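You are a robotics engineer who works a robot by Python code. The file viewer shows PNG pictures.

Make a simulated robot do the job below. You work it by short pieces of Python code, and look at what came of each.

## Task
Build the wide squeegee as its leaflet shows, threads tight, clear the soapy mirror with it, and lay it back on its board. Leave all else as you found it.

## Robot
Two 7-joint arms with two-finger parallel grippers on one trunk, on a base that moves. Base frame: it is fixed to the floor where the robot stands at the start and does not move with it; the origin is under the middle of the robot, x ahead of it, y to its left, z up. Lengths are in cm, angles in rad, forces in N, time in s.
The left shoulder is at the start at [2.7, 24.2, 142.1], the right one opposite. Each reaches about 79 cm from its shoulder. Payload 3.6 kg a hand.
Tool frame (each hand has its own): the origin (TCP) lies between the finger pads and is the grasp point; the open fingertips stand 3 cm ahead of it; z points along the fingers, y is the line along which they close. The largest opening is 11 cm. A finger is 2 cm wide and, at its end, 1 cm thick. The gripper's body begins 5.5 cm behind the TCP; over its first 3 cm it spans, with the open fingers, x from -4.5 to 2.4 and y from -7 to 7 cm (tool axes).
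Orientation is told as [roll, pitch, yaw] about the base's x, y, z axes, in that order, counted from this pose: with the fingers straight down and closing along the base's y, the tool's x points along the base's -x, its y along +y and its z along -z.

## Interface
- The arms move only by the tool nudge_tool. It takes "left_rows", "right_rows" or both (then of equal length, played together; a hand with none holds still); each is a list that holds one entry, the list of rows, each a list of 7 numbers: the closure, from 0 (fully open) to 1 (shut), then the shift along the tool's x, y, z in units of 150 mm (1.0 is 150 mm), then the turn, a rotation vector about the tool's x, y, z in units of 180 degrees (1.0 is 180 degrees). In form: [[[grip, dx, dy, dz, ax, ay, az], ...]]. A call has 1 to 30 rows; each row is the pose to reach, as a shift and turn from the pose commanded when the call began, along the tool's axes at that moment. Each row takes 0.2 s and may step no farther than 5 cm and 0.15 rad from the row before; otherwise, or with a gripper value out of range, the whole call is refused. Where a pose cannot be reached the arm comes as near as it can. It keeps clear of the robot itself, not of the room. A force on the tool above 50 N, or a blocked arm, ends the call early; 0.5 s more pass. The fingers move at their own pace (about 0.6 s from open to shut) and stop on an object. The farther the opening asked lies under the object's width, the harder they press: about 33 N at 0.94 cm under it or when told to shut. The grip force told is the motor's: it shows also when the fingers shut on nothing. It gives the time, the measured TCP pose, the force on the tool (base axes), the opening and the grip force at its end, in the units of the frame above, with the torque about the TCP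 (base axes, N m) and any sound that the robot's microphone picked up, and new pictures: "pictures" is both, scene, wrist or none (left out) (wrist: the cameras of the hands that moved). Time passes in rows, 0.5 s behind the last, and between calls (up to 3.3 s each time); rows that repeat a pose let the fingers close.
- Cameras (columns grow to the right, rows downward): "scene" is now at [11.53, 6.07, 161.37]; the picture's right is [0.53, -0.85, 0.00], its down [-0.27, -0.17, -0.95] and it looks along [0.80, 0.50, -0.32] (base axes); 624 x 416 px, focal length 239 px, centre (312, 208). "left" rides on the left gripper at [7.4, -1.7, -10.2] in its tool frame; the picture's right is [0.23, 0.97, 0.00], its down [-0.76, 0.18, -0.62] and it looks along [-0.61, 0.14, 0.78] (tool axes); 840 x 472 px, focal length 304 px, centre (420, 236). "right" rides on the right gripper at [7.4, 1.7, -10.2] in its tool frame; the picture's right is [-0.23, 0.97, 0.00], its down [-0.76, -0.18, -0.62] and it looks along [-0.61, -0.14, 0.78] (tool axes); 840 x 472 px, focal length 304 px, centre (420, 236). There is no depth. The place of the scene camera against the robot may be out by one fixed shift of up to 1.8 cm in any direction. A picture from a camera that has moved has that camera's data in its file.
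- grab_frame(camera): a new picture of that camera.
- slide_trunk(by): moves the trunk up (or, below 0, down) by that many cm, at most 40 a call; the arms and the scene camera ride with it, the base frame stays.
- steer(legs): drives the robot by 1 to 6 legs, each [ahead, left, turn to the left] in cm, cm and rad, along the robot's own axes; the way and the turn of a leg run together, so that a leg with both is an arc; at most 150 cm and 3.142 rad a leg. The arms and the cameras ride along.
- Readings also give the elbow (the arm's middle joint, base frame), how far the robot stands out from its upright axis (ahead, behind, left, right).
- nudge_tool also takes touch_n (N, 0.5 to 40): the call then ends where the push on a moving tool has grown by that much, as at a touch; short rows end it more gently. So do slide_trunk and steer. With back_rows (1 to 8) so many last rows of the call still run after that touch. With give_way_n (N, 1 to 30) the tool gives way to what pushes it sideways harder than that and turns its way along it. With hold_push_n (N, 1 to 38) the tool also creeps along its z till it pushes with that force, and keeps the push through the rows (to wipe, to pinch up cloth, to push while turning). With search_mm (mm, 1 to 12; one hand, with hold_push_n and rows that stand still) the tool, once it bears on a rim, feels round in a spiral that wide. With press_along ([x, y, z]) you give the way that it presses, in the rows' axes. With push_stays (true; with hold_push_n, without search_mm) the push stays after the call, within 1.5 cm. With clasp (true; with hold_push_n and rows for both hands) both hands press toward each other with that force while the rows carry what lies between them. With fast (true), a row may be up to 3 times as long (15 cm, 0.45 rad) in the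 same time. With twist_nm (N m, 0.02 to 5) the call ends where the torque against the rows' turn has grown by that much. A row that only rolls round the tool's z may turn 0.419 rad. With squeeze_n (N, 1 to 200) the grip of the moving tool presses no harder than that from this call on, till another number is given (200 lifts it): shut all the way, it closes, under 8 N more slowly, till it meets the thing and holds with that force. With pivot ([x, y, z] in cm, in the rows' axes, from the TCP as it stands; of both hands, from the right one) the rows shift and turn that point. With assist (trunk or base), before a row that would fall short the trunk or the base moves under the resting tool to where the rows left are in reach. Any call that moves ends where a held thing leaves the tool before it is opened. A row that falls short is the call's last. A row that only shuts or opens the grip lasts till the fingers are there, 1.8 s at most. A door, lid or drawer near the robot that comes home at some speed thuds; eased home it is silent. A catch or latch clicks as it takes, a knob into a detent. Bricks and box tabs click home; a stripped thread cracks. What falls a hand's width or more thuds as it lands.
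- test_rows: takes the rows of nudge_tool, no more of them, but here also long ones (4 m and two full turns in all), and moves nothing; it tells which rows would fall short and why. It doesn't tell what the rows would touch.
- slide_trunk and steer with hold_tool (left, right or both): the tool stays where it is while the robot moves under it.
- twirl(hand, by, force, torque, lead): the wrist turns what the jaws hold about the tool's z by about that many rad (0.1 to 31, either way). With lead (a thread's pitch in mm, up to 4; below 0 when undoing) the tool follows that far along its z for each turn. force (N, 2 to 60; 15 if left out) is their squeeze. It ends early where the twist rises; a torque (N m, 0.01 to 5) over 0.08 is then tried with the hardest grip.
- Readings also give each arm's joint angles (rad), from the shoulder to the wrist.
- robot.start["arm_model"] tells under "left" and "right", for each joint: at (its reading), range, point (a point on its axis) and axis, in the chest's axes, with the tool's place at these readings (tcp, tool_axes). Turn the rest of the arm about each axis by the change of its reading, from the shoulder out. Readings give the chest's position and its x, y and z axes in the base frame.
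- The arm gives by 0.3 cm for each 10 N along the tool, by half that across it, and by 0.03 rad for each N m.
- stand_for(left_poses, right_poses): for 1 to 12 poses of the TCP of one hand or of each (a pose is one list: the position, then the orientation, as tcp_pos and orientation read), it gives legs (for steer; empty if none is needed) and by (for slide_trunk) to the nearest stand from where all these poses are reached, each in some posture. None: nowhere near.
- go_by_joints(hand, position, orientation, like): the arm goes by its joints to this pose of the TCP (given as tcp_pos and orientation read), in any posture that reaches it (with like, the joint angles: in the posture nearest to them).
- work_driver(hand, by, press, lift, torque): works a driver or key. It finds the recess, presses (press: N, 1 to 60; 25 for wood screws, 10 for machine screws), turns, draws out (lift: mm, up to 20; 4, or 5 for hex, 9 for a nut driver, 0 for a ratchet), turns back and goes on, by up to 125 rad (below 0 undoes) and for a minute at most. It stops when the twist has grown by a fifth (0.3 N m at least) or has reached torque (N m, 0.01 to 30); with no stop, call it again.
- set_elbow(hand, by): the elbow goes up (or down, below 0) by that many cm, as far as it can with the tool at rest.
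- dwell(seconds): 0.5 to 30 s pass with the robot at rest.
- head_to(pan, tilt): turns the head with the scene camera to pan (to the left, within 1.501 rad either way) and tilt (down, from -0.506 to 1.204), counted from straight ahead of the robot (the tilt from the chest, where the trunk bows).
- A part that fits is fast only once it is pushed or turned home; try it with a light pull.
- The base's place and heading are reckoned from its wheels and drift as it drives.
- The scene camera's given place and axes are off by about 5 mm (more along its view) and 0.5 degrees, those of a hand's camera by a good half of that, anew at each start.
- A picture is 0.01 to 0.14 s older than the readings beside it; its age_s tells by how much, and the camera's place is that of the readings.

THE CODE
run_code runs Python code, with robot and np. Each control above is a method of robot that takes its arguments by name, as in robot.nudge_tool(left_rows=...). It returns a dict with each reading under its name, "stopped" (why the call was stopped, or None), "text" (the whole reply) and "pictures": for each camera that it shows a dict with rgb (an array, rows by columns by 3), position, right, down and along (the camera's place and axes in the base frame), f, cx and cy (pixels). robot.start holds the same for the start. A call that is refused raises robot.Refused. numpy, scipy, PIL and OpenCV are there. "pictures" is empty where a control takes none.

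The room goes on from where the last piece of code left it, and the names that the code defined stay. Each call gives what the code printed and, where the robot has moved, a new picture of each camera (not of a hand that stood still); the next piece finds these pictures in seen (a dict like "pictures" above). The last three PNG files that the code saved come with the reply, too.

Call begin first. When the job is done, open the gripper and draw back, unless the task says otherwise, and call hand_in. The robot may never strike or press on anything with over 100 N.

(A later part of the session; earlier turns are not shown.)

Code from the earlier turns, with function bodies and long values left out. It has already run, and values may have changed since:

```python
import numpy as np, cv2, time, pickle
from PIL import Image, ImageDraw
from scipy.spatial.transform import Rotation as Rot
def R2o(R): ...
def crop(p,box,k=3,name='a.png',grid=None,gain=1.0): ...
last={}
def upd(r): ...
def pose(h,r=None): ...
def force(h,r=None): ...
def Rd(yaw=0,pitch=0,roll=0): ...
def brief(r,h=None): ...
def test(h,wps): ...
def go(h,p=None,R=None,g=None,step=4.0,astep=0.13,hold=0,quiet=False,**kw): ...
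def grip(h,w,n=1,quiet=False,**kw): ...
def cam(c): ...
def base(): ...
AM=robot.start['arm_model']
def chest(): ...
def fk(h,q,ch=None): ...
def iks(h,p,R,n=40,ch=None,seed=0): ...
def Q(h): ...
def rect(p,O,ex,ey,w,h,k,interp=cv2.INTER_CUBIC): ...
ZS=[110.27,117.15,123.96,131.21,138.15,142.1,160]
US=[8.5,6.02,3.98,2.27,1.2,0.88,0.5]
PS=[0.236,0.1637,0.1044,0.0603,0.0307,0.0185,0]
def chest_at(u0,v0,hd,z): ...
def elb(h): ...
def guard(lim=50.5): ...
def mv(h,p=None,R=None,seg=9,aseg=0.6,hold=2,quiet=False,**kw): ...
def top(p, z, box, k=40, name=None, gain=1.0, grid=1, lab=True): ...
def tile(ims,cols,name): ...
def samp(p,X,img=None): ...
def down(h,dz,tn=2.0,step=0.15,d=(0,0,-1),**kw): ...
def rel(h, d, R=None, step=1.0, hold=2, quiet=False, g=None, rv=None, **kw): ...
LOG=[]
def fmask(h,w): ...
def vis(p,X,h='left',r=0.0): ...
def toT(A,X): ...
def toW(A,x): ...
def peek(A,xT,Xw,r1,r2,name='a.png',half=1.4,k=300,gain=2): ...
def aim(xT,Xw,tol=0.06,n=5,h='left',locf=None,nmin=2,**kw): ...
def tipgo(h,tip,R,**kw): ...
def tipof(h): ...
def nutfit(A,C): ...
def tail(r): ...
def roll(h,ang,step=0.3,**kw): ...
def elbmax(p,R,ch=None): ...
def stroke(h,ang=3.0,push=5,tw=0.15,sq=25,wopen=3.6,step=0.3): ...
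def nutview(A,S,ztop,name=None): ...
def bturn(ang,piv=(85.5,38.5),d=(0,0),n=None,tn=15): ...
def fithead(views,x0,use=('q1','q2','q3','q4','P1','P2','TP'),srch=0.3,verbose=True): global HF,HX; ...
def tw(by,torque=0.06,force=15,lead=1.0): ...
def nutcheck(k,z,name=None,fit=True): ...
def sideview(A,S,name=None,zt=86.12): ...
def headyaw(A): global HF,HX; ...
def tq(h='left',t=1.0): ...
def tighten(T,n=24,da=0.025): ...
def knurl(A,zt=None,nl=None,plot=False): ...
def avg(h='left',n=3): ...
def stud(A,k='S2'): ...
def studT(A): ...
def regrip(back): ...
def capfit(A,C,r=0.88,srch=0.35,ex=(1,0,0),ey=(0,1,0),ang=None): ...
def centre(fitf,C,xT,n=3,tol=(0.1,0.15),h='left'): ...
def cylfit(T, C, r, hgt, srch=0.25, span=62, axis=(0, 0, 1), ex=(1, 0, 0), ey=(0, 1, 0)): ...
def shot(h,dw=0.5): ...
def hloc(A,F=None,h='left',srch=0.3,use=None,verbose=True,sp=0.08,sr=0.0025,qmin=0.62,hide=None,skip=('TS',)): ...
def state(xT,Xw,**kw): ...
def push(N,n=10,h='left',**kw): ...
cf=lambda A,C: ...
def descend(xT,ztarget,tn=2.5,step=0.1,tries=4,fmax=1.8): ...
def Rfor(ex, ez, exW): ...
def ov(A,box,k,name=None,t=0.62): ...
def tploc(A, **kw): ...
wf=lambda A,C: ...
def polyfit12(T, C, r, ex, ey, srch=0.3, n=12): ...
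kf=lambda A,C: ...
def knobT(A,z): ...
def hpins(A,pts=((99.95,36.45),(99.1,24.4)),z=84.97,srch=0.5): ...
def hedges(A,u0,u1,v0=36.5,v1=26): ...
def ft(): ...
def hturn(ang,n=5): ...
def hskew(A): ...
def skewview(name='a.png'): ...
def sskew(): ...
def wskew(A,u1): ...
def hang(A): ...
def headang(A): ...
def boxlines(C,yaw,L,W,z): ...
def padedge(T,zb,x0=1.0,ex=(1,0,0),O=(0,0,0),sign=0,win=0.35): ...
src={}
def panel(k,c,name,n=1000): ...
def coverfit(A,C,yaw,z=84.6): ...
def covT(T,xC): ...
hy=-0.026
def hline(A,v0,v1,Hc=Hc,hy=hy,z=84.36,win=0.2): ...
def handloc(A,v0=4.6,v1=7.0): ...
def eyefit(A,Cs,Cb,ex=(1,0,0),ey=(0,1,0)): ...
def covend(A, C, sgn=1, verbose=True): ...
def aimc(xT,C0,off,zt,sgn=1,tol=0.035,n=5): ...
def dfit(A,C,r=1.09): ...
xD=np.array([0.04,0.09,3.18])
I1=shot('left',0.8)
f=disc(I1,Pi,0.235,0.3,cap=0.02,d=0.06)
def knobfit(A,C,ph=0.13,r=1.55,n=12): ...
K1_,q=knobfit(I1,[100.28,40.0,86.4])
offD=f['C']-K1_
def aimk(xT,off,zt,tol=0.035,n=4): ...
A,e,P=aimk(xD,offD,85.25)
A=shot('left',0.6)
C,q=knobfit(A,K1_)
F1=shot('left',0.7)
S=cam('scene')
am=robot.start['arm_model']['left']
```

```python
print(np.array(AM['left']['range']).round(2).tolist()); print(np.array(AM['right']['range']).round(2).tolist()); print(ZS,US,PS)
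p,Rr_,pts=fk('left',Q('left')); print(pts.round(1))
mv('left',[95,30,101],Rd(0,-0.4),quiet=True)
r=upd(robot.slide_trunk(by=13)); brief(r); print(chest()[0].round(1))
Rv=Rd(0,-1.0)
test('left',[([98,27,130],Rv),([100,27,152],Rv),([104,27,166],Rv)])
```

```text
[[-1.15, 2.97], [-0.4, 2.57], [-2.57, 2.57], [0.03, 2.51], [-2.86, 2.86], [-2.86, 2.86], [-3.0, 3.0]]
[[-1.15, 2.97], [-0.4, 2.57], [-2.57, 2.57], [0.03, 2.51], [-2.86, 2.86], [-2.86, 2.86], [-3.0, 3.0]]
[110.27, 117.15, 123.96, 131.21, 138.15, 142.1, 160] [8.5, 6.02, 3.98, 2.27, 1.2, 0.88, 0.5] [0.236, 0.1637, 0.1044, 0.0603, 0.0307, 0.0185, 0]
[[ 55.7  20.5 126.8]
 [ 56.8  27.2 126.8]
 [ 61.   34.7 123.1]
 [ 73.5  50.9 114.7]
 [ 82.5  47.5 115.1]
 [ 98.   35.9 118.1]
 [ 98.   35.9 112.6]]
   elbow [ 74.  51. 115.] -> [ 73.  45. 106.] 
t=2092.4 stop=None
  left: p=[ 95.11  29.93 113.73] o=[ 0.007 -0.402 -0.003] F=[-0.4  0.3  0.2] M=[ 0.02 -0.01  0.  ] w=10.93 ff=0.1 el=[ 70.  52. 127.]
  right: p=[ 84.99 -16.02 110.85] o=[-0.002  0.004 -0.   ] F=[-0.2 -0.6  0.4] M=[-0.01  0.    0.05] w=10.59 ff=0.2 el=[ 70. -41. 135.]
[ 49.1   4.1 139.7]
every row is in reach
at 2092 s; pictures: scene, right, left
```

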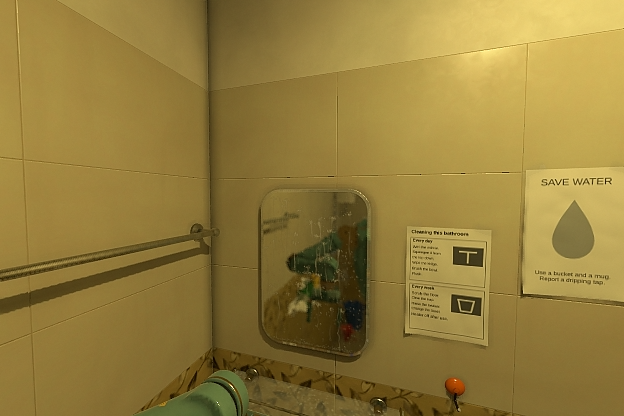

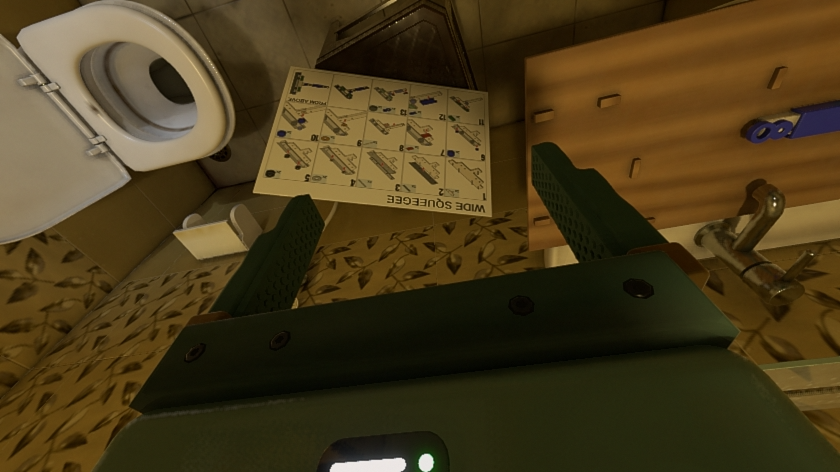

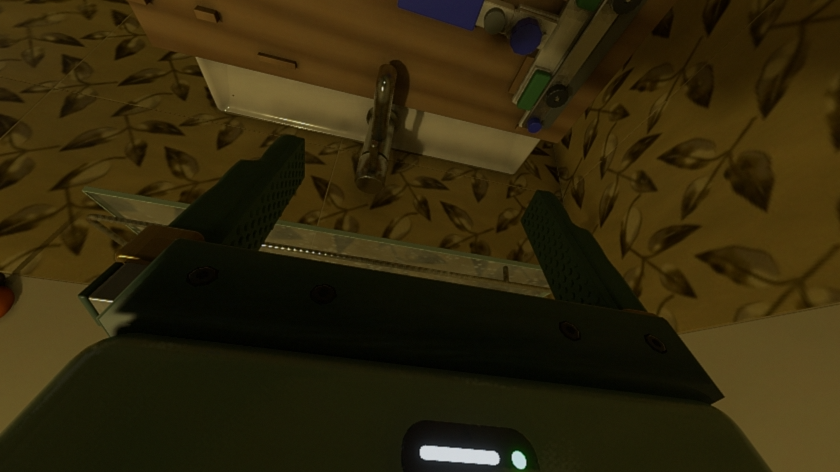

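```python
r=upd(robot.set_elbow(hand='left',by=-10)); print(elb('left').round(1))
def mvg(p,R,lim=47,seg=6,aseg=0.35,**kw):
    p0,Ra=pose('left'); p=np.array(p,float); rv=Rot.from_matrix(Ra.T@R).as_rotvec()
    n=int(max(1,np.ceil(np.linalg.norm(p-p0)/seg),np.ceil(np.linalg.norm(rv)/aseg)))
    for i in range(1,n+1):
        guard(lim)
        r=go('left',p0+(p-p0)*i/n,Ra@Rot.from_rotvec(rv*i/n).as_matrix(),step=2.5,hold=2 if i==n else 0,quiet=True,**kw)
        if r['stopped']: return r
        pe=np.linalg.norm(pose('left')[0]-(p0+(p-p0)*i/n))
        if pe>1.0: print('FELL SHORT',pe,Q('left')); r['stopped']='short'; return r
    return r
MV=[]
for p in ([102,27,127],[106,27,141],[106,27,156],[108,27,168]):
    r=mvg(p,Rd(0,-1.15)); print(pose('left')[0].round(1),elb('left').round(1),r['stopped']); 
    if r['stopped']: break
    MV.append(shot('left',0.6))
def wall(A,u=122.5,box=(6,48,113,170),k=20,gain=1.3,name=None):
    v0,v1,z0,z1=box; a=rect(A,(u,v1,z1),(0,-1,0),(0,0,-1),v1-v0,z1-z0,k)
    im=Image.fromarray(np.clip(255*(a/255.)**(1/gain),0,255).astype(np.uint8)); d=ImageDraw.Draw(im); g=5 if k<45 else 1
    for v in np.arange(np.ceil(v0/g)*g,v1,g): X=(v1-v)*k; d.line([(X,0),(X,7)],fill=(0,255,255)); d.text((X-6,8),f'{v:g}',fill=(0,255,255))
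    for z in np.arange(np.ceil(z0/g)*g,z1,g): Y=(z1-z)*k; d.line([(0,Y),(7,Y)],fill=(0,255,255)); d.text((9,Y-5),f'{z:g}',fill=(0,255,255))
    if name: im.save(name)
    return im
tile([Image.fromarray(a['rgb'][::-1,::-1]) for a in MV],2,'a.png')
tile([wall(a,k=11) for a in MV],4,'b.png')
```

```text
[ 67.5  45.8 117.5]
[102.   27.1 127. ] [ 68.8  43.9 117. ] None
[106.   27.1 141.1] [ 79.3  39.2 124.5] None
[106.1  27.  156.2] [ 85.   35.2 136.8] None
[108.   27.1 167.9] [ 84.2  32.7 148. ] None
at 2107 s; pictures: scene, left, a.png, b.png
```

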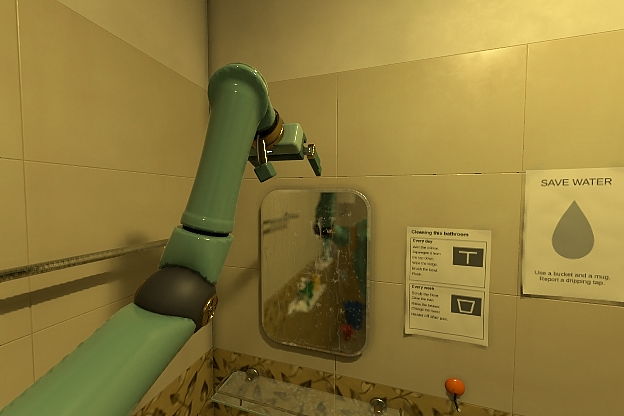

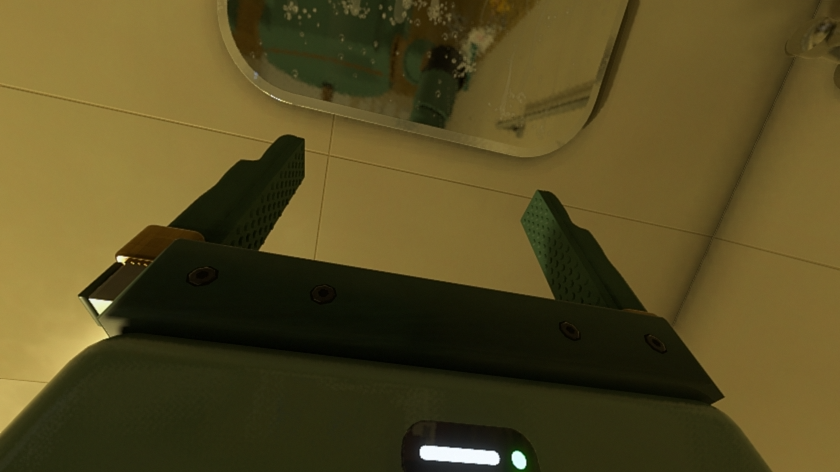

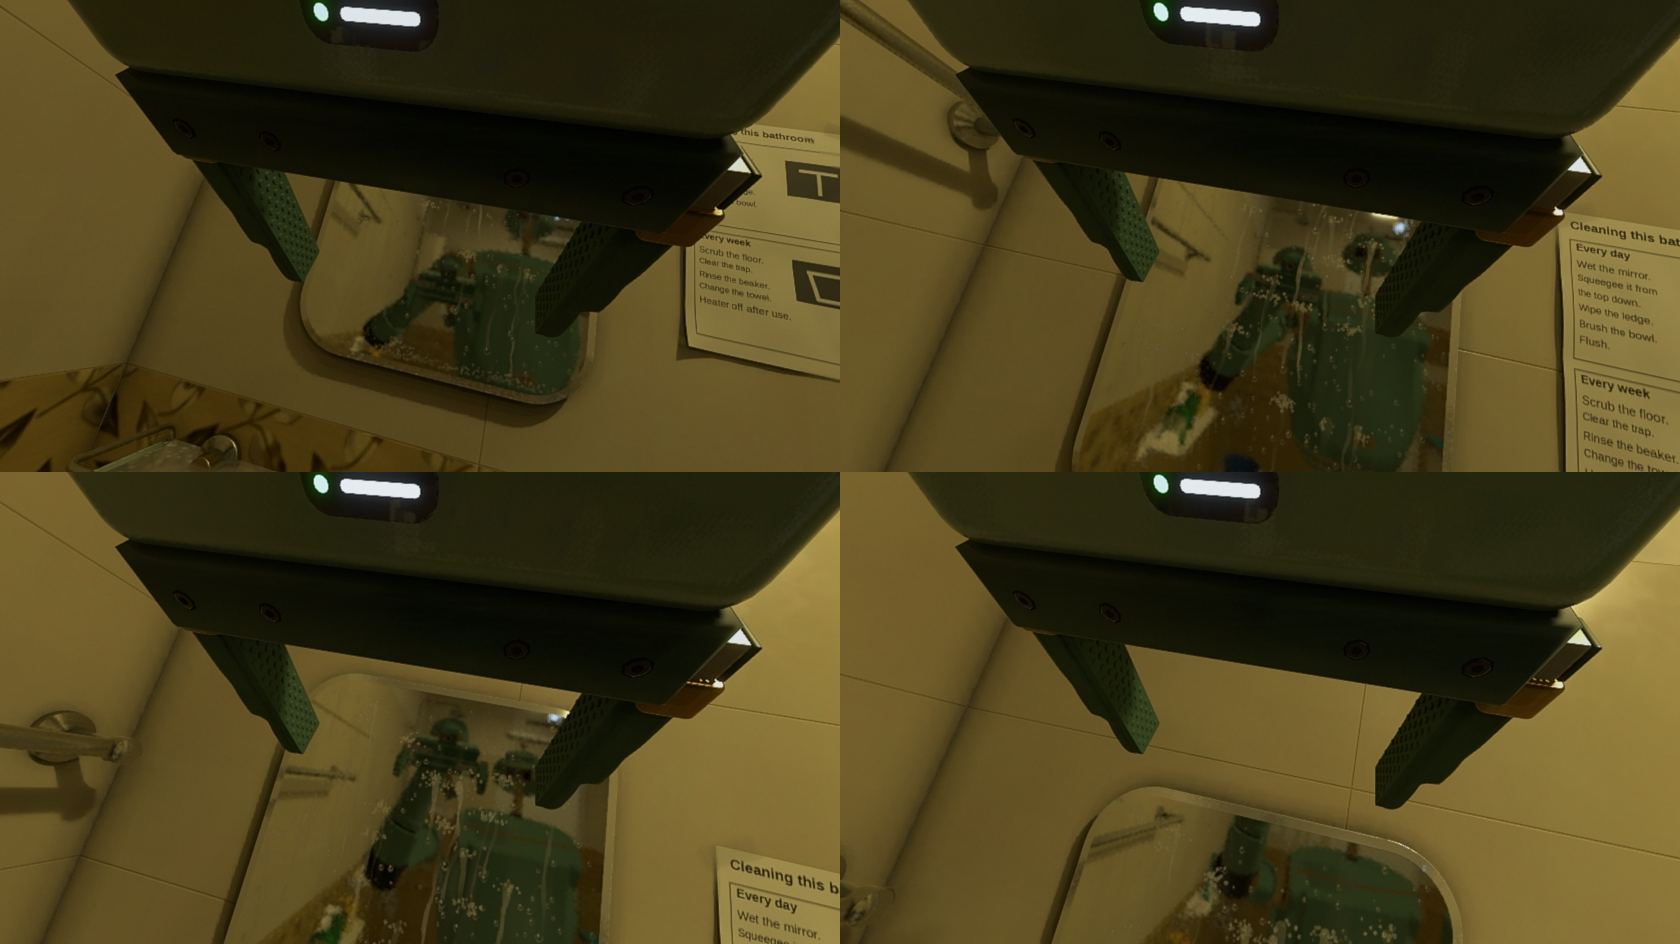

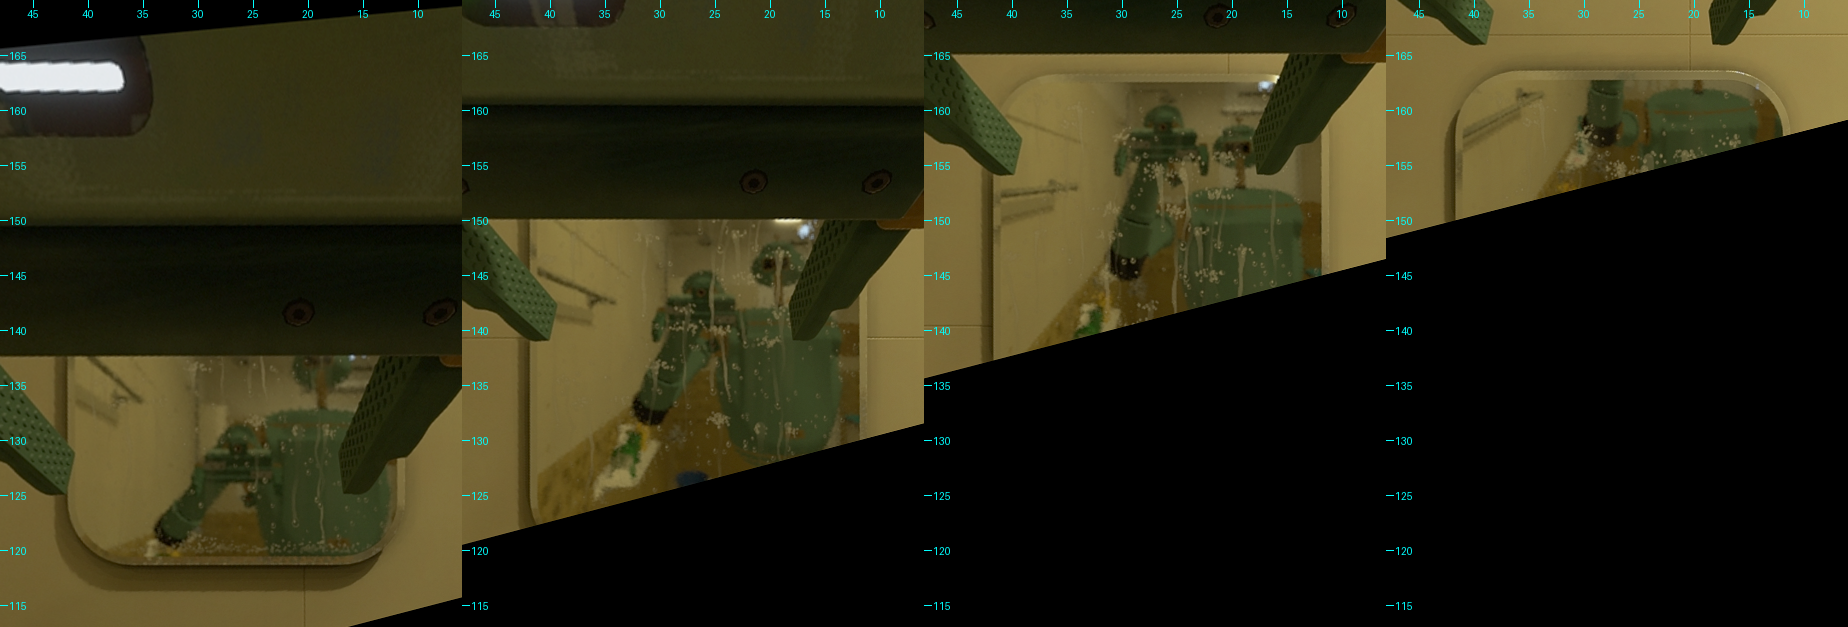

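```python
from scipy.ndimage import gaussian_filter as gf
def hp(A,u,box,k=15,dv=0,dz=0):
    v0,v1,z0,z1=box; a=rect(A,(u,v1+dv,z1+dz),(0,-1,0),(0,0,-1),v1-v0,z1-z0,k).astype(float).mean(-1); h=a-gf(a,3); return np.clip(h,0,12)
for (i,j,box) in((2,3,(18,28,156,162)),(1,2,(19,33,143,149)),(0,1,(18,33,129,137))):
    us=np.arange(121.5,124.6,0.1); sc=[]
    for u in us:
        a,b=hp(MV[i],u,box),hp(MV[j],u,box); a=a-a.mean(); b=b-b.mean()
        sc.append(max((a*np.roll(b,s,1)).sum() for s in range(-4,5))/np.sqrt((a*a).sum()*(b*b).sum()))
    print(i,j,us[np.argmax(sc)].round(2),np.max(sc).round(2))
r=mvg([114.5,19,165],Rd(0,-1.15)); MV.append(shot('left',0.6)); print(pose('left')[0].round(1),elb('left').round(1),r['stopped'])
r=mvg([115,19,158],Rd(0,-1.15)); MV.append(shot('left',0.6)); print(pose('left')[0].round(1),elb('left').round(1),r['stopped'])
tile([wall(a,123,(8,26,150,167),50) for a in MV[-2:]],2,'a.png')
```

```text
2 3 122.9 0.39
1 2 123.0 0.65
0 1 122.9 0.62
[114.4  18.9 165. ] [ 84.6  28.5 148.1] None
[115.   18.9 157.9] [ 86.   29.5 141.9] None
at 2113 s; pictures: scene, left, a.png
```

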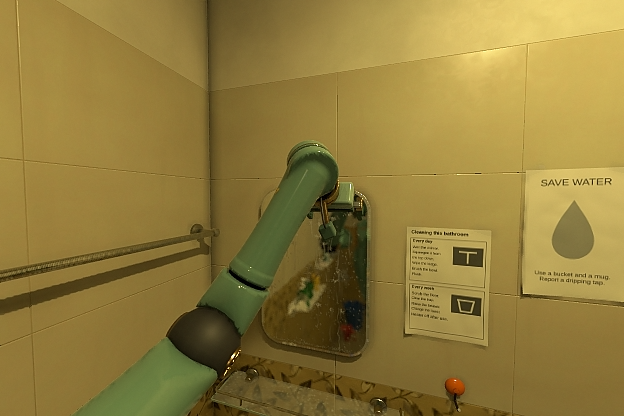

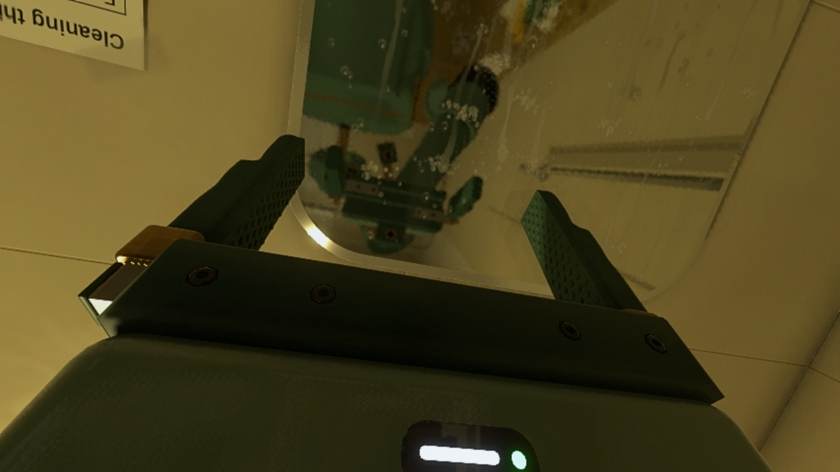

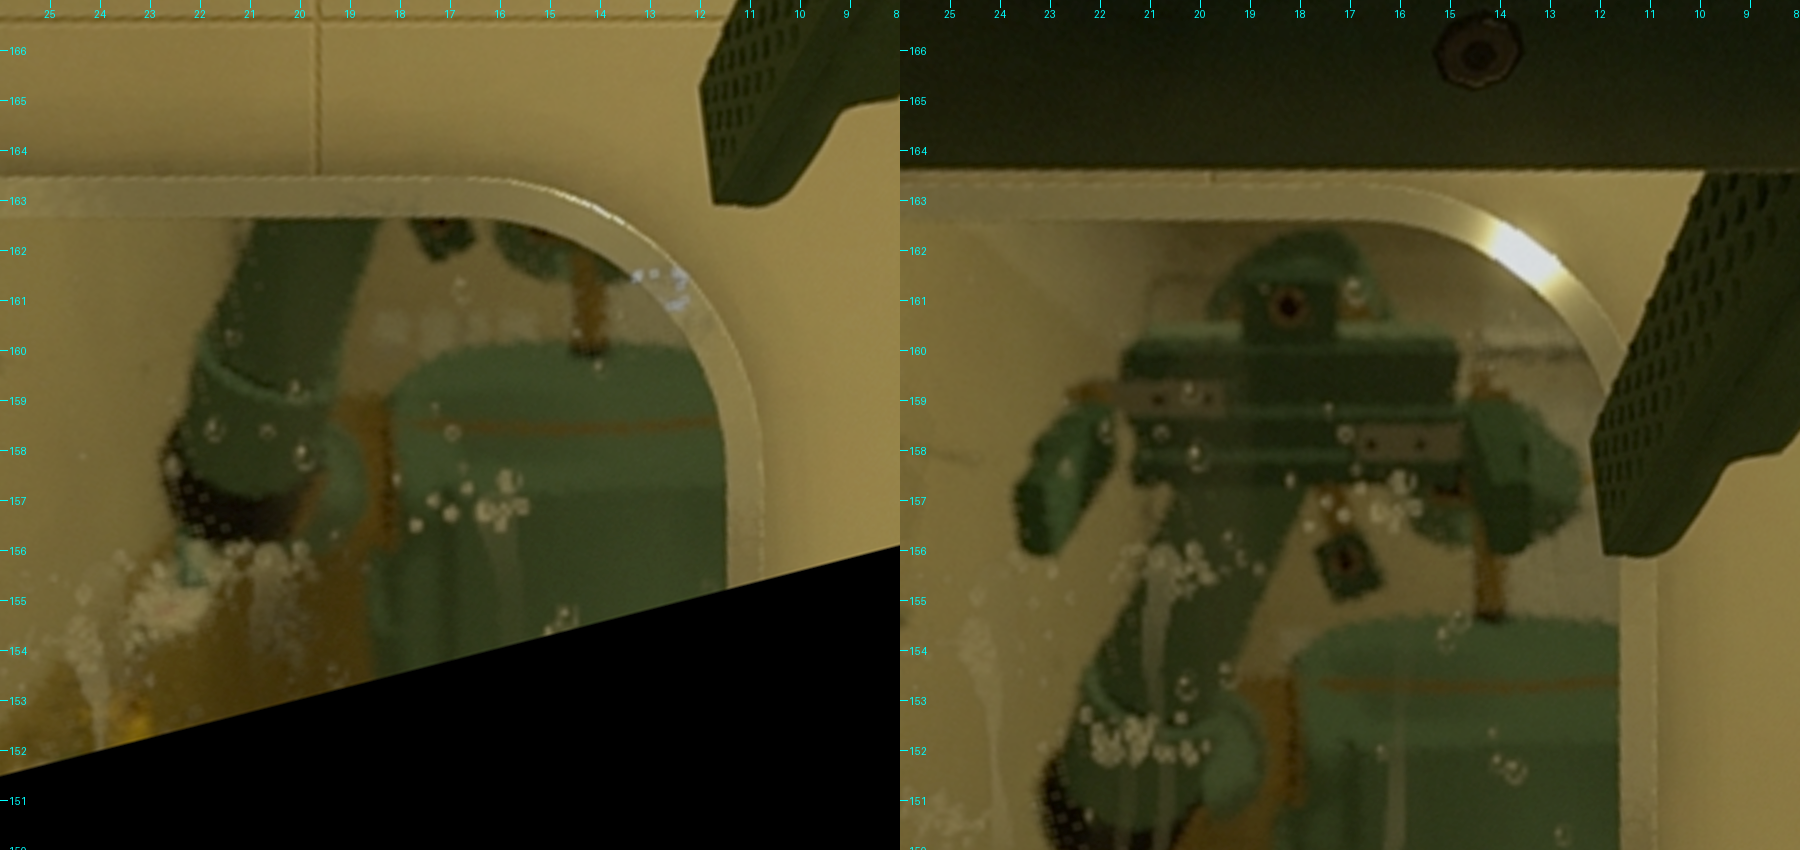

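```python
def Rwipe(th,P,yaw=0,roll=0):
    z=np.array([np.cos(th-P),0,-np.sin(th-P)]); x=np.array([np.sin(th-P),0,np.cos(th-P)]); y=np.cross(z,x)
    return Rot.from_euler('z',yaw).as_matrix()@Rot.from_euler('x',roll).as_matrix()@np.c_[x,y,z]
P=np.radians(45)
Rg=Rd(-np.pi/2+hy,P); print(Rg.round(2))
tipW=np.array([100.05,32.0,83.75]); tg=tipW-Rg@np.array([0,0,3.0]); print(tg)
lipT=Rg.T@(np.array([100.3,50.75,83.7])-tg); print(lipT)
b0=base()
for zc in (120,127,133):
    ch=chest_at(b0[0],b0[1],b0[2],zc); S_=iks('left',tg,Rg,n=30,ch=ch)
    print('pick',zc,len(S_))
    for m,q,e in S_[:5]: print('   ',round(m,2),q.round(2),e.round())
for zc in (133,140):
    ch=chest_at(b0[0],b0[1],b0[2],zc)
    for v in (31,21.7):
        for zl,th in((163,0.68),(141,0.68),(119,0.9)):
            R=Rwipe(th,P); p=np.array([122.95,v,zl])-R@lipT; S_=iks('left',p,R,n=24,ch=ch)
            S_=[s for s in S_ if s[2][1]<48]
            print(zc,v,zl,p.round(1),len(S_),[(round(m,2),q.round(1).tolist(),e.round().tolist()) for m,q,e in S_[:2]])
```

```text
[[ 0.02  1.    0.02]
 [ 0.71 -0.03  0.71]
 [ 0.71  0.   -0.71]]
[99.995 29.879 85.871]
[13.223 -0.238 16.294]
pick 120 7
    0.3 [ 0.52 -0.1  -0.05  1.54  0.09 -2.53 -0.7 ] [72. 22. 92.]
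    0.02 [ 0.56 -0.38  0.28  1.54 -0.56 -2.06 -1.16] [71. 15. 94.]
    0.02 [ 1.85  0.34 -2.55  1.54 -2.14  1.68  2.36] [ 90.  32. 122.]
    0.02 [ 0.54  0.04 -0.21  1.54  1.14  2.84  0.27] [73. 26. 92.]
    0.02 [ 0.54  0.04 -0.21  1.54  1.14  2.84  0.27] [73. 26. 92.]
pick 127 8
    0.35 [ 0.51 -0.06 -0.09  1.24  0.01 -2.25 -0.66] [ 72.  24. 100.]
    0.26 [ 0.64  0.28 -0.66  1.24  1.92  2.6   0.97] [ 76.  32. 102.]
    0.26 [ 0.64  0.28 -0.66  1.24  1.93  2.6   0.97] [ 76.  32. 102.]
    0.1 [ 1.55  0.29 -2.47  1.24 -2.2   1.65  2.29] [ 87.  31. 121.]
    0.02 [ 1.29  0.47 -1.92  1.24 -2.84  2.08  1.97] [ 85.  35. 116.]
pick 133 11
    0.71 [ 0.84  0.31 -1.21  0.88  1.08 -2.12 -0.07] [ 79.  32. 112.]
    0.67 [ 0.75  0.27 -0.97  0.89  0.88 -2.16 -0.15] [ 77.  31. 110.]
    0.54 [ 0.63  0.14 -0.56  0.89  2.12  2.13  1.32] [ 75.  28. 108.]
    0.37 [ 0.56 -0.03 -0.14  0.88 -0.06 -1.99 -0.61] [ 73.  24. 107.]
    0.34 [ 0.56 -0.06 -0.09  0.89  1.73  1.96  1.21] [ 73.  23. 107.]
133 31 163 [108.1  30.8 148.1] 6 [(0.47, [1.1, 0.8, -0.4, 2.0, 0.7, -1.4, -2.0], [79.0, 47.0, 125.0]), (0.02, [1.1, -0.1, 0.3, 2.0, 0.5, -1.6, -3.0], [83.0, 22.0, 119.0])]
133 31 141 [108.1  30.8 126.1] 4 [(0.41, [0.4, 0.7, -0.2, 2.1, -0.0, -1.0, -1.9], [69.0, 47.0, 111.0]), (0.41, [0.4, 0.6, -0.2, 2.1, 0.0, -0.9, -2.1], [68.0, 45.0, 110.0])]
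133 31 119 [105.3  30.8 107.7] 6 [(0.02, [0.0, 0.1, 0.2, 1.9, 0.2, -0.6, -3.0], [59.0, 31.0, 102.0]), (0.02, [0.2, -0.4, 0.6, 1.9, -2.8, 0.8, -1.1], [62.0, 17.0, 104.0])]
133 21.7 163 [108.1  21.5 148.1] 8 [(0.49, [1.1, 0.4, -0.4, 2.0, 0.5, -1.7, -2.1], [84.0, 36.0, 122.0]), (0.25, [-0.7, 2.3, 1.0, 2.0, 0.7, -1.4, -1.0], [75.0, 47.0, 149.0])]
133 21.7 141 [108.1  21.5 126.1] 8 [(0.44, [0.5, 0.5, -0.4, 2.1, -0.1, -1.1, -2.0], [72.0, 39.0, 108.0]), (0.44, [0.6, 0.6, -0.6, 2.1, -0.1, -1.2, -1.8], [73.0, 42.0, 111.0])]
133 21.7 119 [105.3  21.5 107.7] 9 [(0.59, [0.6, 0.8, -1.1, 1.9, -0.2, -1.3, -1.2], [72.0, 46.0, 114.0]), (0.59, [0.3, 0.6, -0.6, 1.9, -0.4, -1.1, -1.6], [66.0, 42.0, 107.0])]
140 31 163 [108.1  30.8 148.1] 7 [(0.43, [0.8, 0.8, -0.3, 2.1, 0.5, -1.3, -2.0], [76.0, 48.0, 127.0]), (0.03, [-0.4, 2.5, 0.1, 2.1, 0.3, -1.2, -0.3], [69.0, 44.0, 163.0])]
140 31 141 [108.1  30.8 126.1] 12 [(0.55, [0.3, 0.8, -0.4, 2.0, -0.4, -0.8, -1.6], [66.0, 48.0, 118.0]), (0.55, [0.2, 0.5, -0.1, 2.0, -0.2, -0.7, -2.1], [65.0, 42.0, 114.0])]
140 31 119 [105.3  30.8 107.7] 12 [(0.81, [0.1, 0.6, -0.4, 1.7, -0.7, -0.6, -1.5], [61.0, 44.0, 114.0]), (0.73, [0.0, 0.3, -0.1, 1.7, -0.5, -0.4, -2.1], [58.0, 38.0, 110.0])]
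140 21.7 163 [108.1  21.5 148.1] 8 [(0.45, [0.9, 0.5, -0.5, 2.1, 0.3, -1.5, -2.0], [80.0, 39.0, 125.0]), (0.21, [0.8, -0.2, 0.1, 2.1, 2.5, 1.3, -0.5], [77.0, 19.0, 120.0])]
140 21.7 141 [108.1  21.5 126.1] 10 [(0.57, [0.3, 0.2, -0.2, 1.9, -0.4, -0.7, -2.3], [66.0, 32.0, 111.0]), (0.57, [0.5, 0.6, -0.6, 1.9, -0.4, -1.1, -1.6], [70.0, 42.0, 117.0])]
140 21.7 119 [105.3  21.5 107.7] 10 [(0.83, [0.2, 0.5, -0.6, 1.7, -0.7, -0.9, -1.5], [64.0, 40.0, 112.0]), (0.83, [0.5, 0.7, -1.1, 1.7, -0.5, -1.2, -1.0], [71.0, 44.0, 118.0])]
at 2113 s; pictures: none, as the robot has not moved
```

```python
r=mvg([104,24,150],Rd(0,-1.15)); r=mvg([98,27,128],Rd(0,-0.9)); r=mvg([96,27,113],Rd(0,-0.3)); print(pose('left')[0].round(1),elb('left').round(1),r['stopped'])
r=upd(robot.slide_trunk(by=-8)); print(chest()[0].round(1),pose('left')[0].round(1),pose('right')[0].round(1))
upd(robot.head_to(pan=0.8,tilt=0.7))
grip('left',4.6,quiet=True)
r=mvg([99,33,97],Rd(-np.pi/2+hy,0),lim=50); print(pose('left')[0].round(1),elb('left').round(1),r['stopped'],Q('left'))
P=np.radians(35); Rg=Rd(-np.pi/2+hy,P)
tipW=np.array([100.15,37.35,83.6]); tg=tipW-Rg@np.array([0,0,3.0]); print(tg)
test('left',[(tg+np.array([0,0,5]),Rg),(tg,Rg)])
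```

```text
[ 96.   26.8 113. ] [ 71.   44.2 118.9] None
[ 50.1   4.  131.8] [ 95.8  26.9 105. ] [ 85.  -16.  102.9]
   elbow [ 74.  50. 120.] -> [ 72.  46. 112.] 
[99.  32.9 97. ] [ 72.9  44.1 111.2] None [ 0.55   0.688 -0.391  1.588  1.627 -2.274 -0.298]
[100.105  35.63   86.057]
every row is in reach
at 2133 s; pictures: scene, right, left
```

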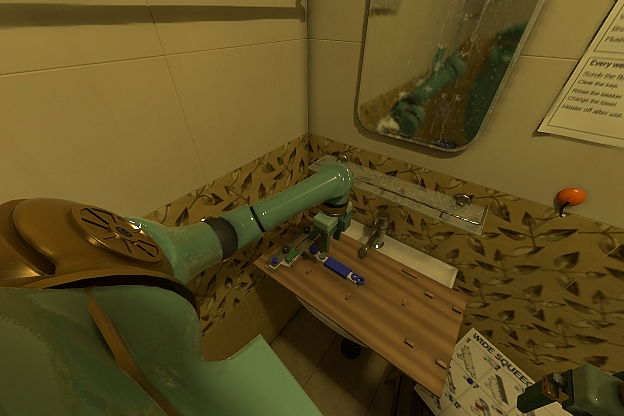

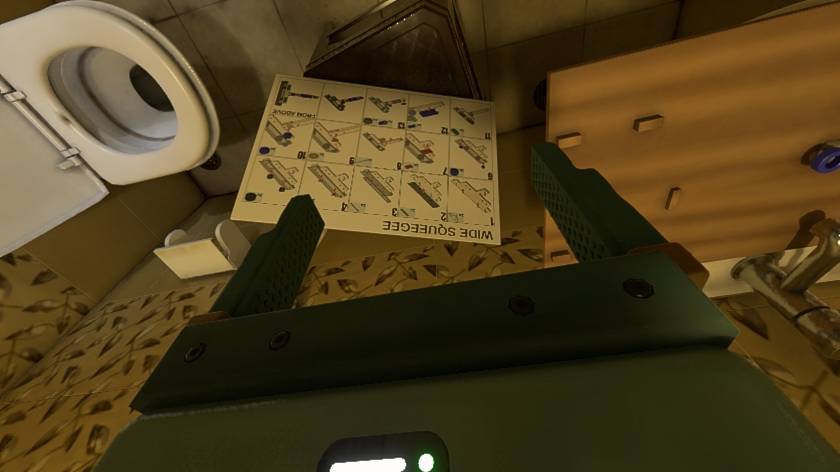

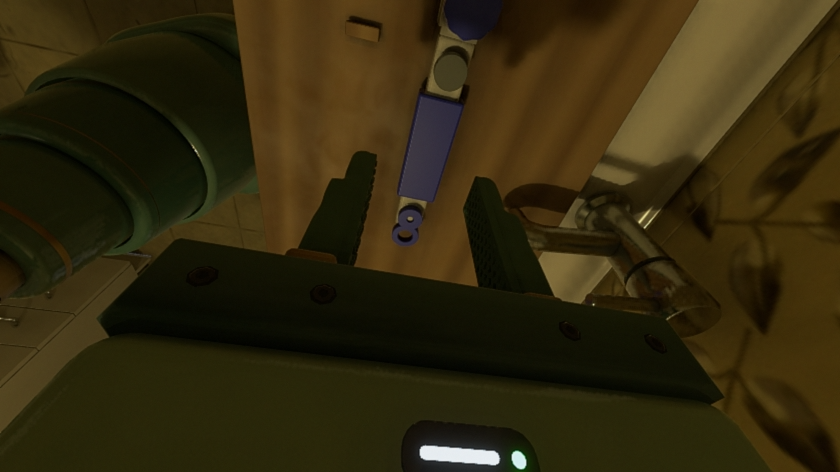

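```python
r=mvg(tg+np.array([0,0,8]),Rg,lim=50,aseg=0.2); r=mvg(tg+np.array([0,0,3.2]),Rg,lim=50); print(pose('left')[0].round(1),elb('left').round(1),r['stopped'],Q('left'))
A=shot('left',0.7); Kc,q=knobfit(A,[100.3,39.95,86.4]); print(Kc,q)
Dc=dfit(A,[100.17,36.42,85.15])
im=top(A,84.46,(96,104,30,43),90,'a.png',gain=1.6)
```

```text
[100.1  35.5  89.2] [ 74.9  39.3 110. ] None [ 0.656  0.545 -0.792  1.278  1.063 -2.236 -0.223]
[100.4   39.94  86.4 ] 0.6850305199623108
   disc [100.248  36.417  85.15 ] 0.3958333333333333
at 2138 s; pictures: scene, left, a.png
```

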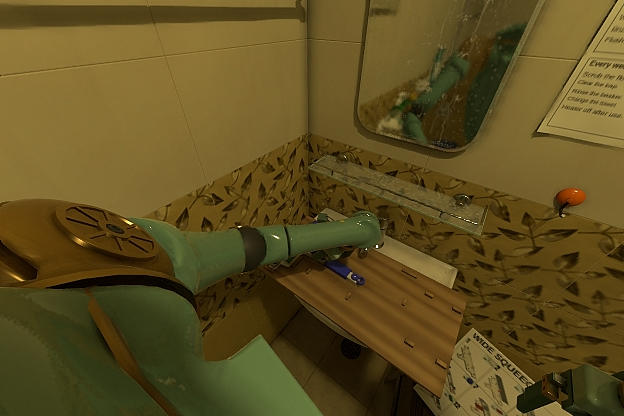

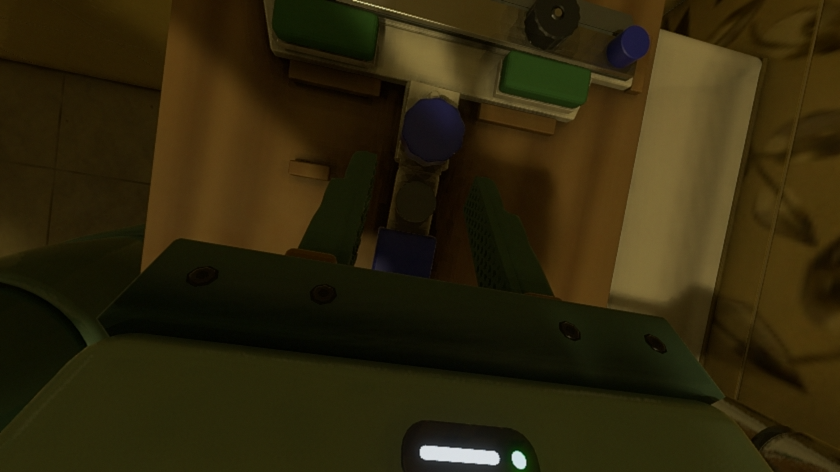

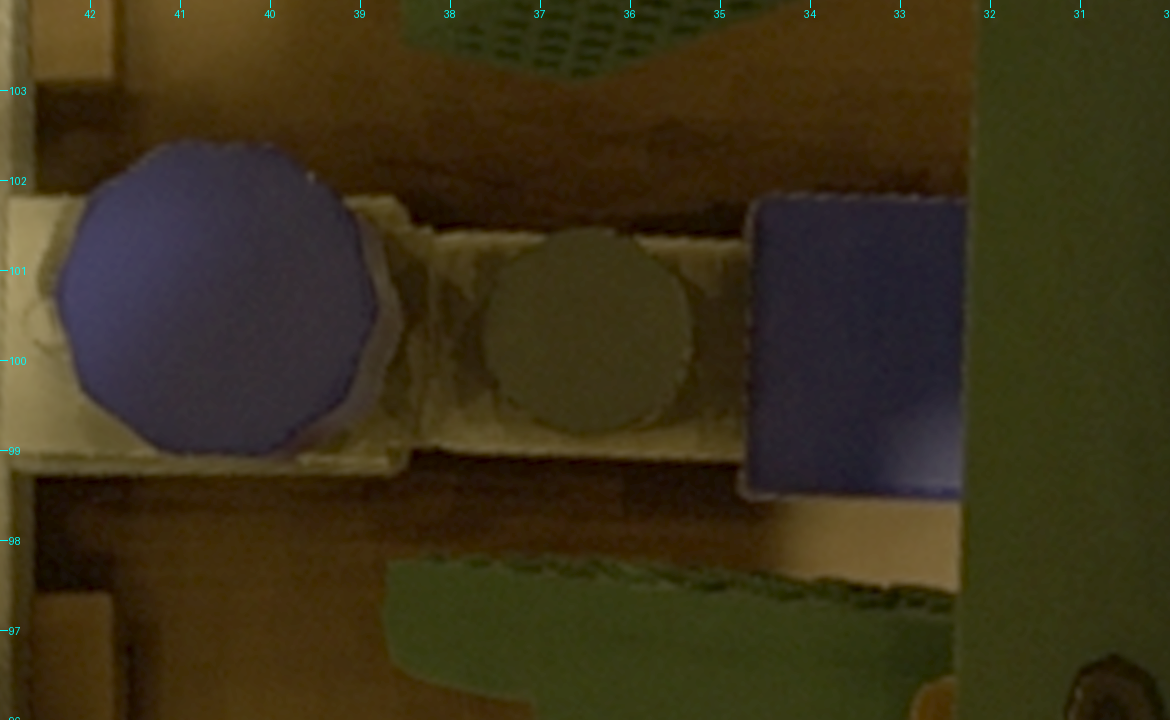

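```python
e=np.array([100.25,37.25,0])-toW(A,[0,0.08,3.0]); print(e); rel('left',[e[0],e[1],-1.5],quiet=True)
grip('left',3.9,quiet=True)
A=shot('left',0.5); Dc=dfit(A,[100.24,36.42,85.15]); print(toW(A,[0,0.08,3.0]))
r=down('left',1.3,tn=3,step=0.2)
if not r['stopped']: r=down('left',0.9,tn=2.5,step=0.1)
A=shot('left',0.6); print(toW(A,[0,0.08,3.0]),toW(A,[-1,0.08,3.0]),force('left').round(1))
im=top(A,84.46,(96,104,30,43),90,'a.png',gain=1.7)
```

```text
[  0.054  -0.059 -86.824]
   disc [100.22   36.454  85.15 ] 0.4791666666666667
[100.251  37.193  85.347]
t=2142.3 stop=None
  left: p=[100.15  35.45  86.35] o=[ 0.008  0.614 -1.597] F=[ 0.3 -0.2  1.1] M=[-0.   -0.01  0.  ] w=3.86 ff=0.1 el=[ 75.  38. 110.]
t=2144.5 stop=stopped in row 8 (left hand): the force on the tool changed by as much as was asked; the commanded pose now lies on the row's line, as far along as the tool got
  left: p=[100.25  35.51  85.99] o=[ 0.005  0.612 -1.598] F=[-0.5  0.6  1. ] M=[0.03 0.08 0.  ] w=3.86 ff=0.3 el=[ 75.  38. 110.]
[100.331  37.179  83.488] [100.307  36.362  82.911] [-0.2 -0.2  1.2]
at 2145 s; pictures: scene, left, a.png
```

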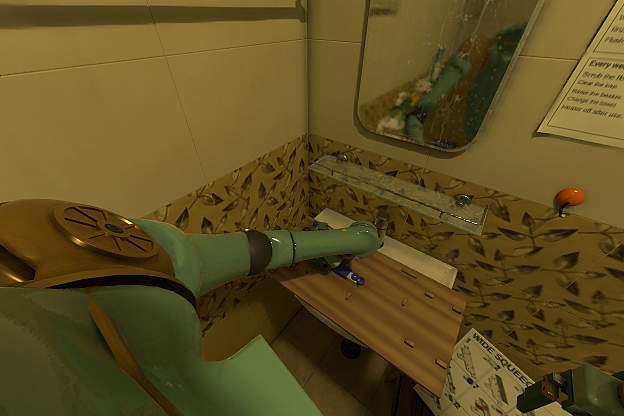

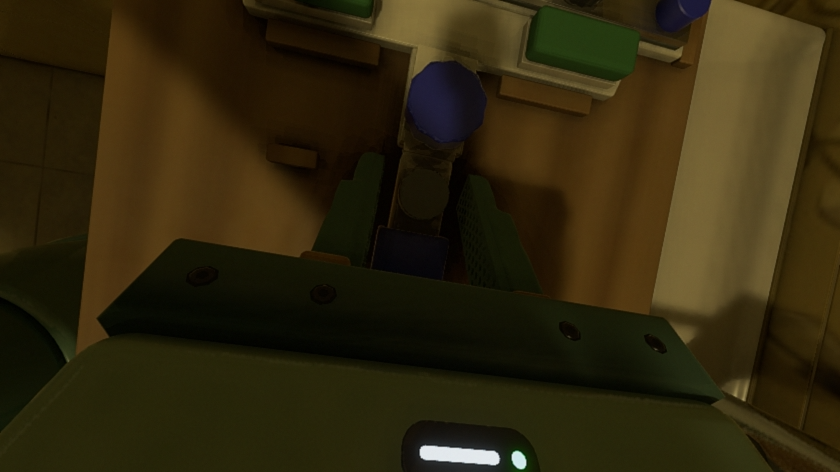

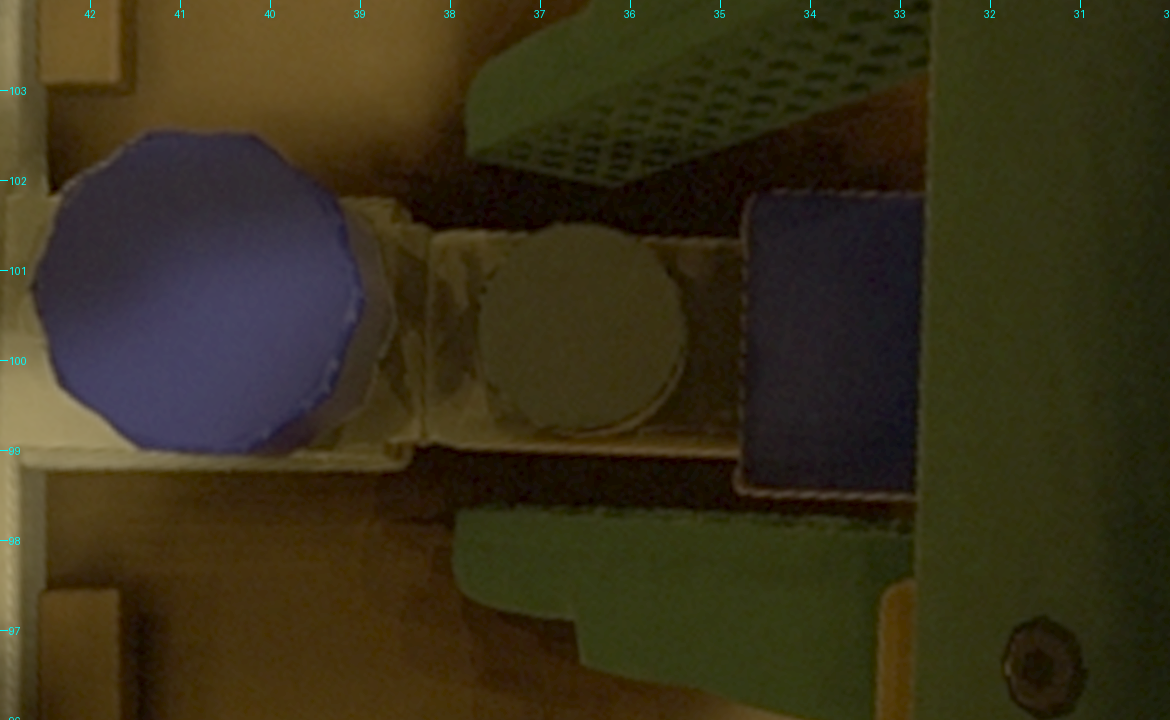

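```python
rel('left',[-0.06,0.17,0.12],quiet=True)
grip('left',0,n=8,squeeze_n=12)
grip('left',0,n=4,squeeze_n=200)
Agr=shot('left',0.8); print(Agr['tp'],R2o(Agr['tR']),force('left').round(1))
F0=np.array(last['left_mean force']) if 'left_mean force' in last else None
if 2.15<last['left_gripper_width']<2.55:
    r=rel('left',[0,0,1.0],step=0.15,touch_n=8)
    A=shot('left',0.8); print(force('left').round(1))
    if not r['stopped']: rel('left',[0,0,3.0],step=0.5)
Alift=shot('left',0.8); print(force('left').round(2))
tile([crop(a,(230,0,730,290),1.8,None,gain=1.7) for a in(Agr,Alift)],2,'a.png')
```

```text
t=2148.9 stop=None
  left: p=[100.21  35.69  85.96] o=[ 0.005  0.613 -1.596] F=[ 0.5 -0.6  0.5] M=[-0.04 -0.    0.01] w=2.36 ff=9.6 el=[ 75.  38. 110.]
t=2149.8 stop=None
  left: p=[100.2   35.61  86.12] o=[ 0.007  0.61  -1.594] F=[ 0.2 -0.8 -0.1] M=[-0.01  0.01  0.04] w=2.31 ff=31.4 el=[ 75.  38. 110.]
[100.109  35.681  86.114] [ 0.005  0.609 -1.597] [ 0.  -0.8 -0.9]
t=2152.6 stop=None
  left: p=[100.08  35.66  87.15] o=[ 0.007  0.609 -1.596] F=[-0.2  0.3 -3.6] M=[-0.22  0.01 -0.01] w=2.31 ff=31.9 el=[ 75.  38. 110.]
[-0.2 -0.3 -3.5]
t=2155.1 stop=None
  left: p=[100.08  35.59  90.17] o=[ 0.007  0.608 -1.596] F=[ 0.2  0.2 -3.4] M=[-0.23 -0.01  0.02] w=2.31 ff=31.8 el=[ 75.  39. 110.]
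[ 0.2   0.24 -3.5 ]
at 2156 s; pictures: scene, left, a.png
```

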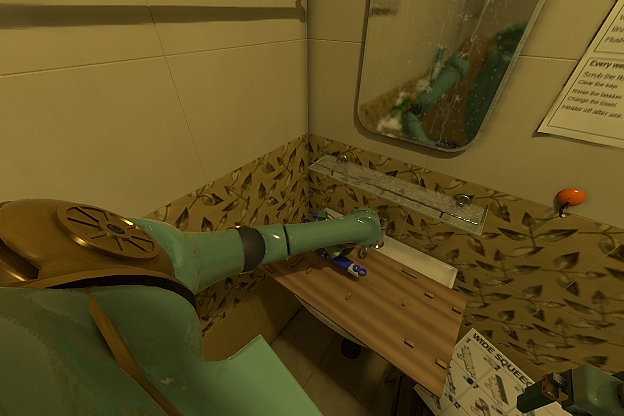

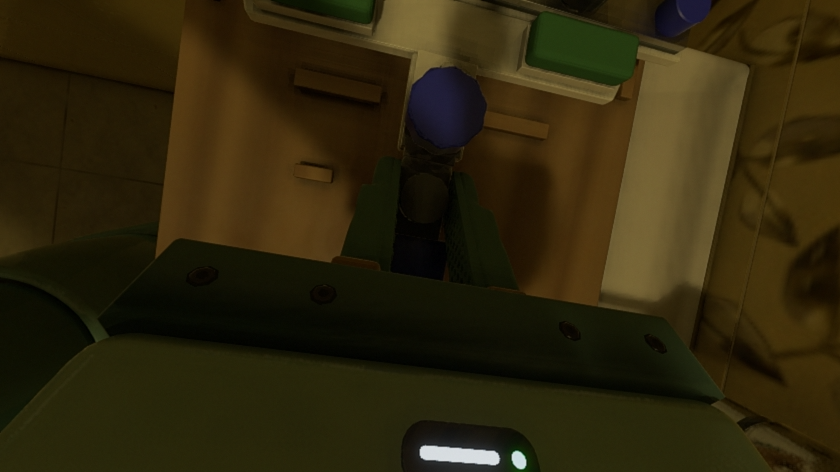

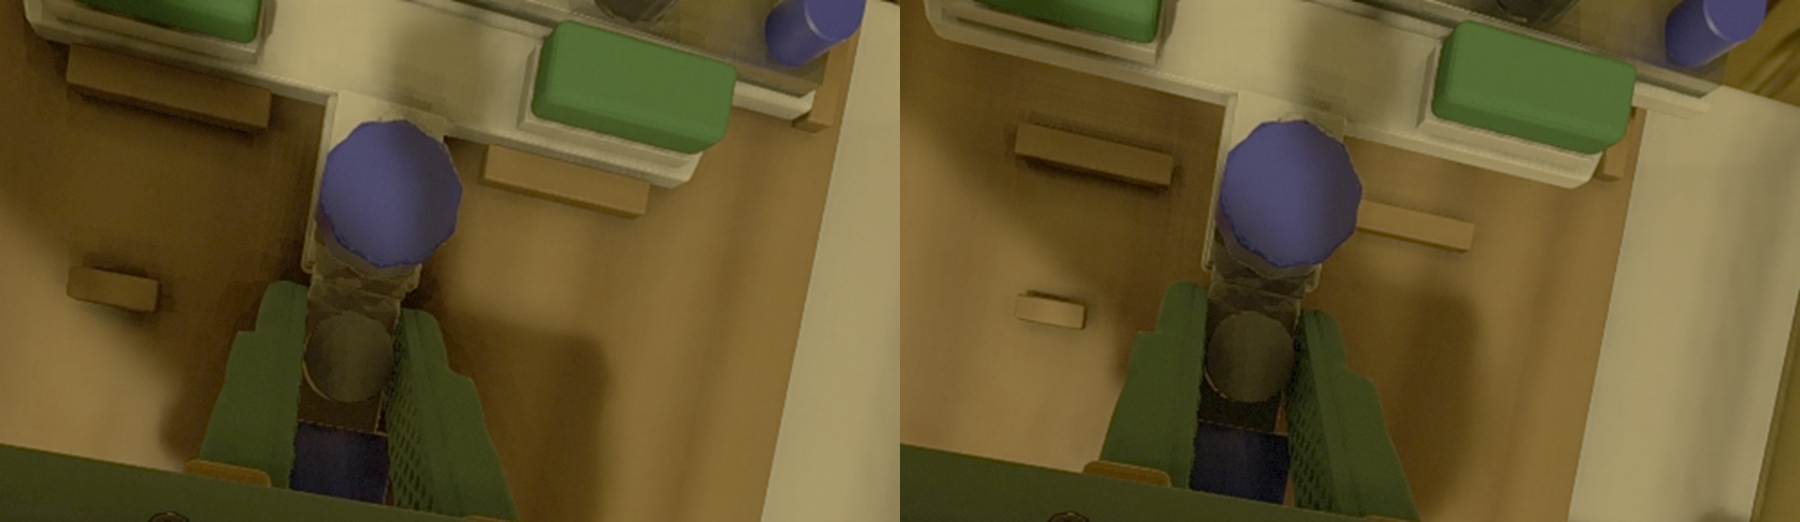

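```python
def near(t): return min(LOG,key=lambda a:abs(a['t']-t)+(0 if a.get('h')=='left' else 99))
ts=[1811,1822,1828,1874,1884,1890,2088]
ims=[]
for t in ts:
    a=near(t); im=top(a,83.9,(108.5,113.5,46.5,52.5),70,None,gain=1.9); ImageDraw.Draw(im).text((30,335),f"{a['t']} {a['position'].round(1)}",fill=(255,255,255)); ims.append(im)
im=top(F1,83.9,(87,92,46.5,52.5),70,None,gain=1.9); ims.append(im)
tile(ims,4,'a.png')
```

```text
at 2156 s; pictures: a.png
```

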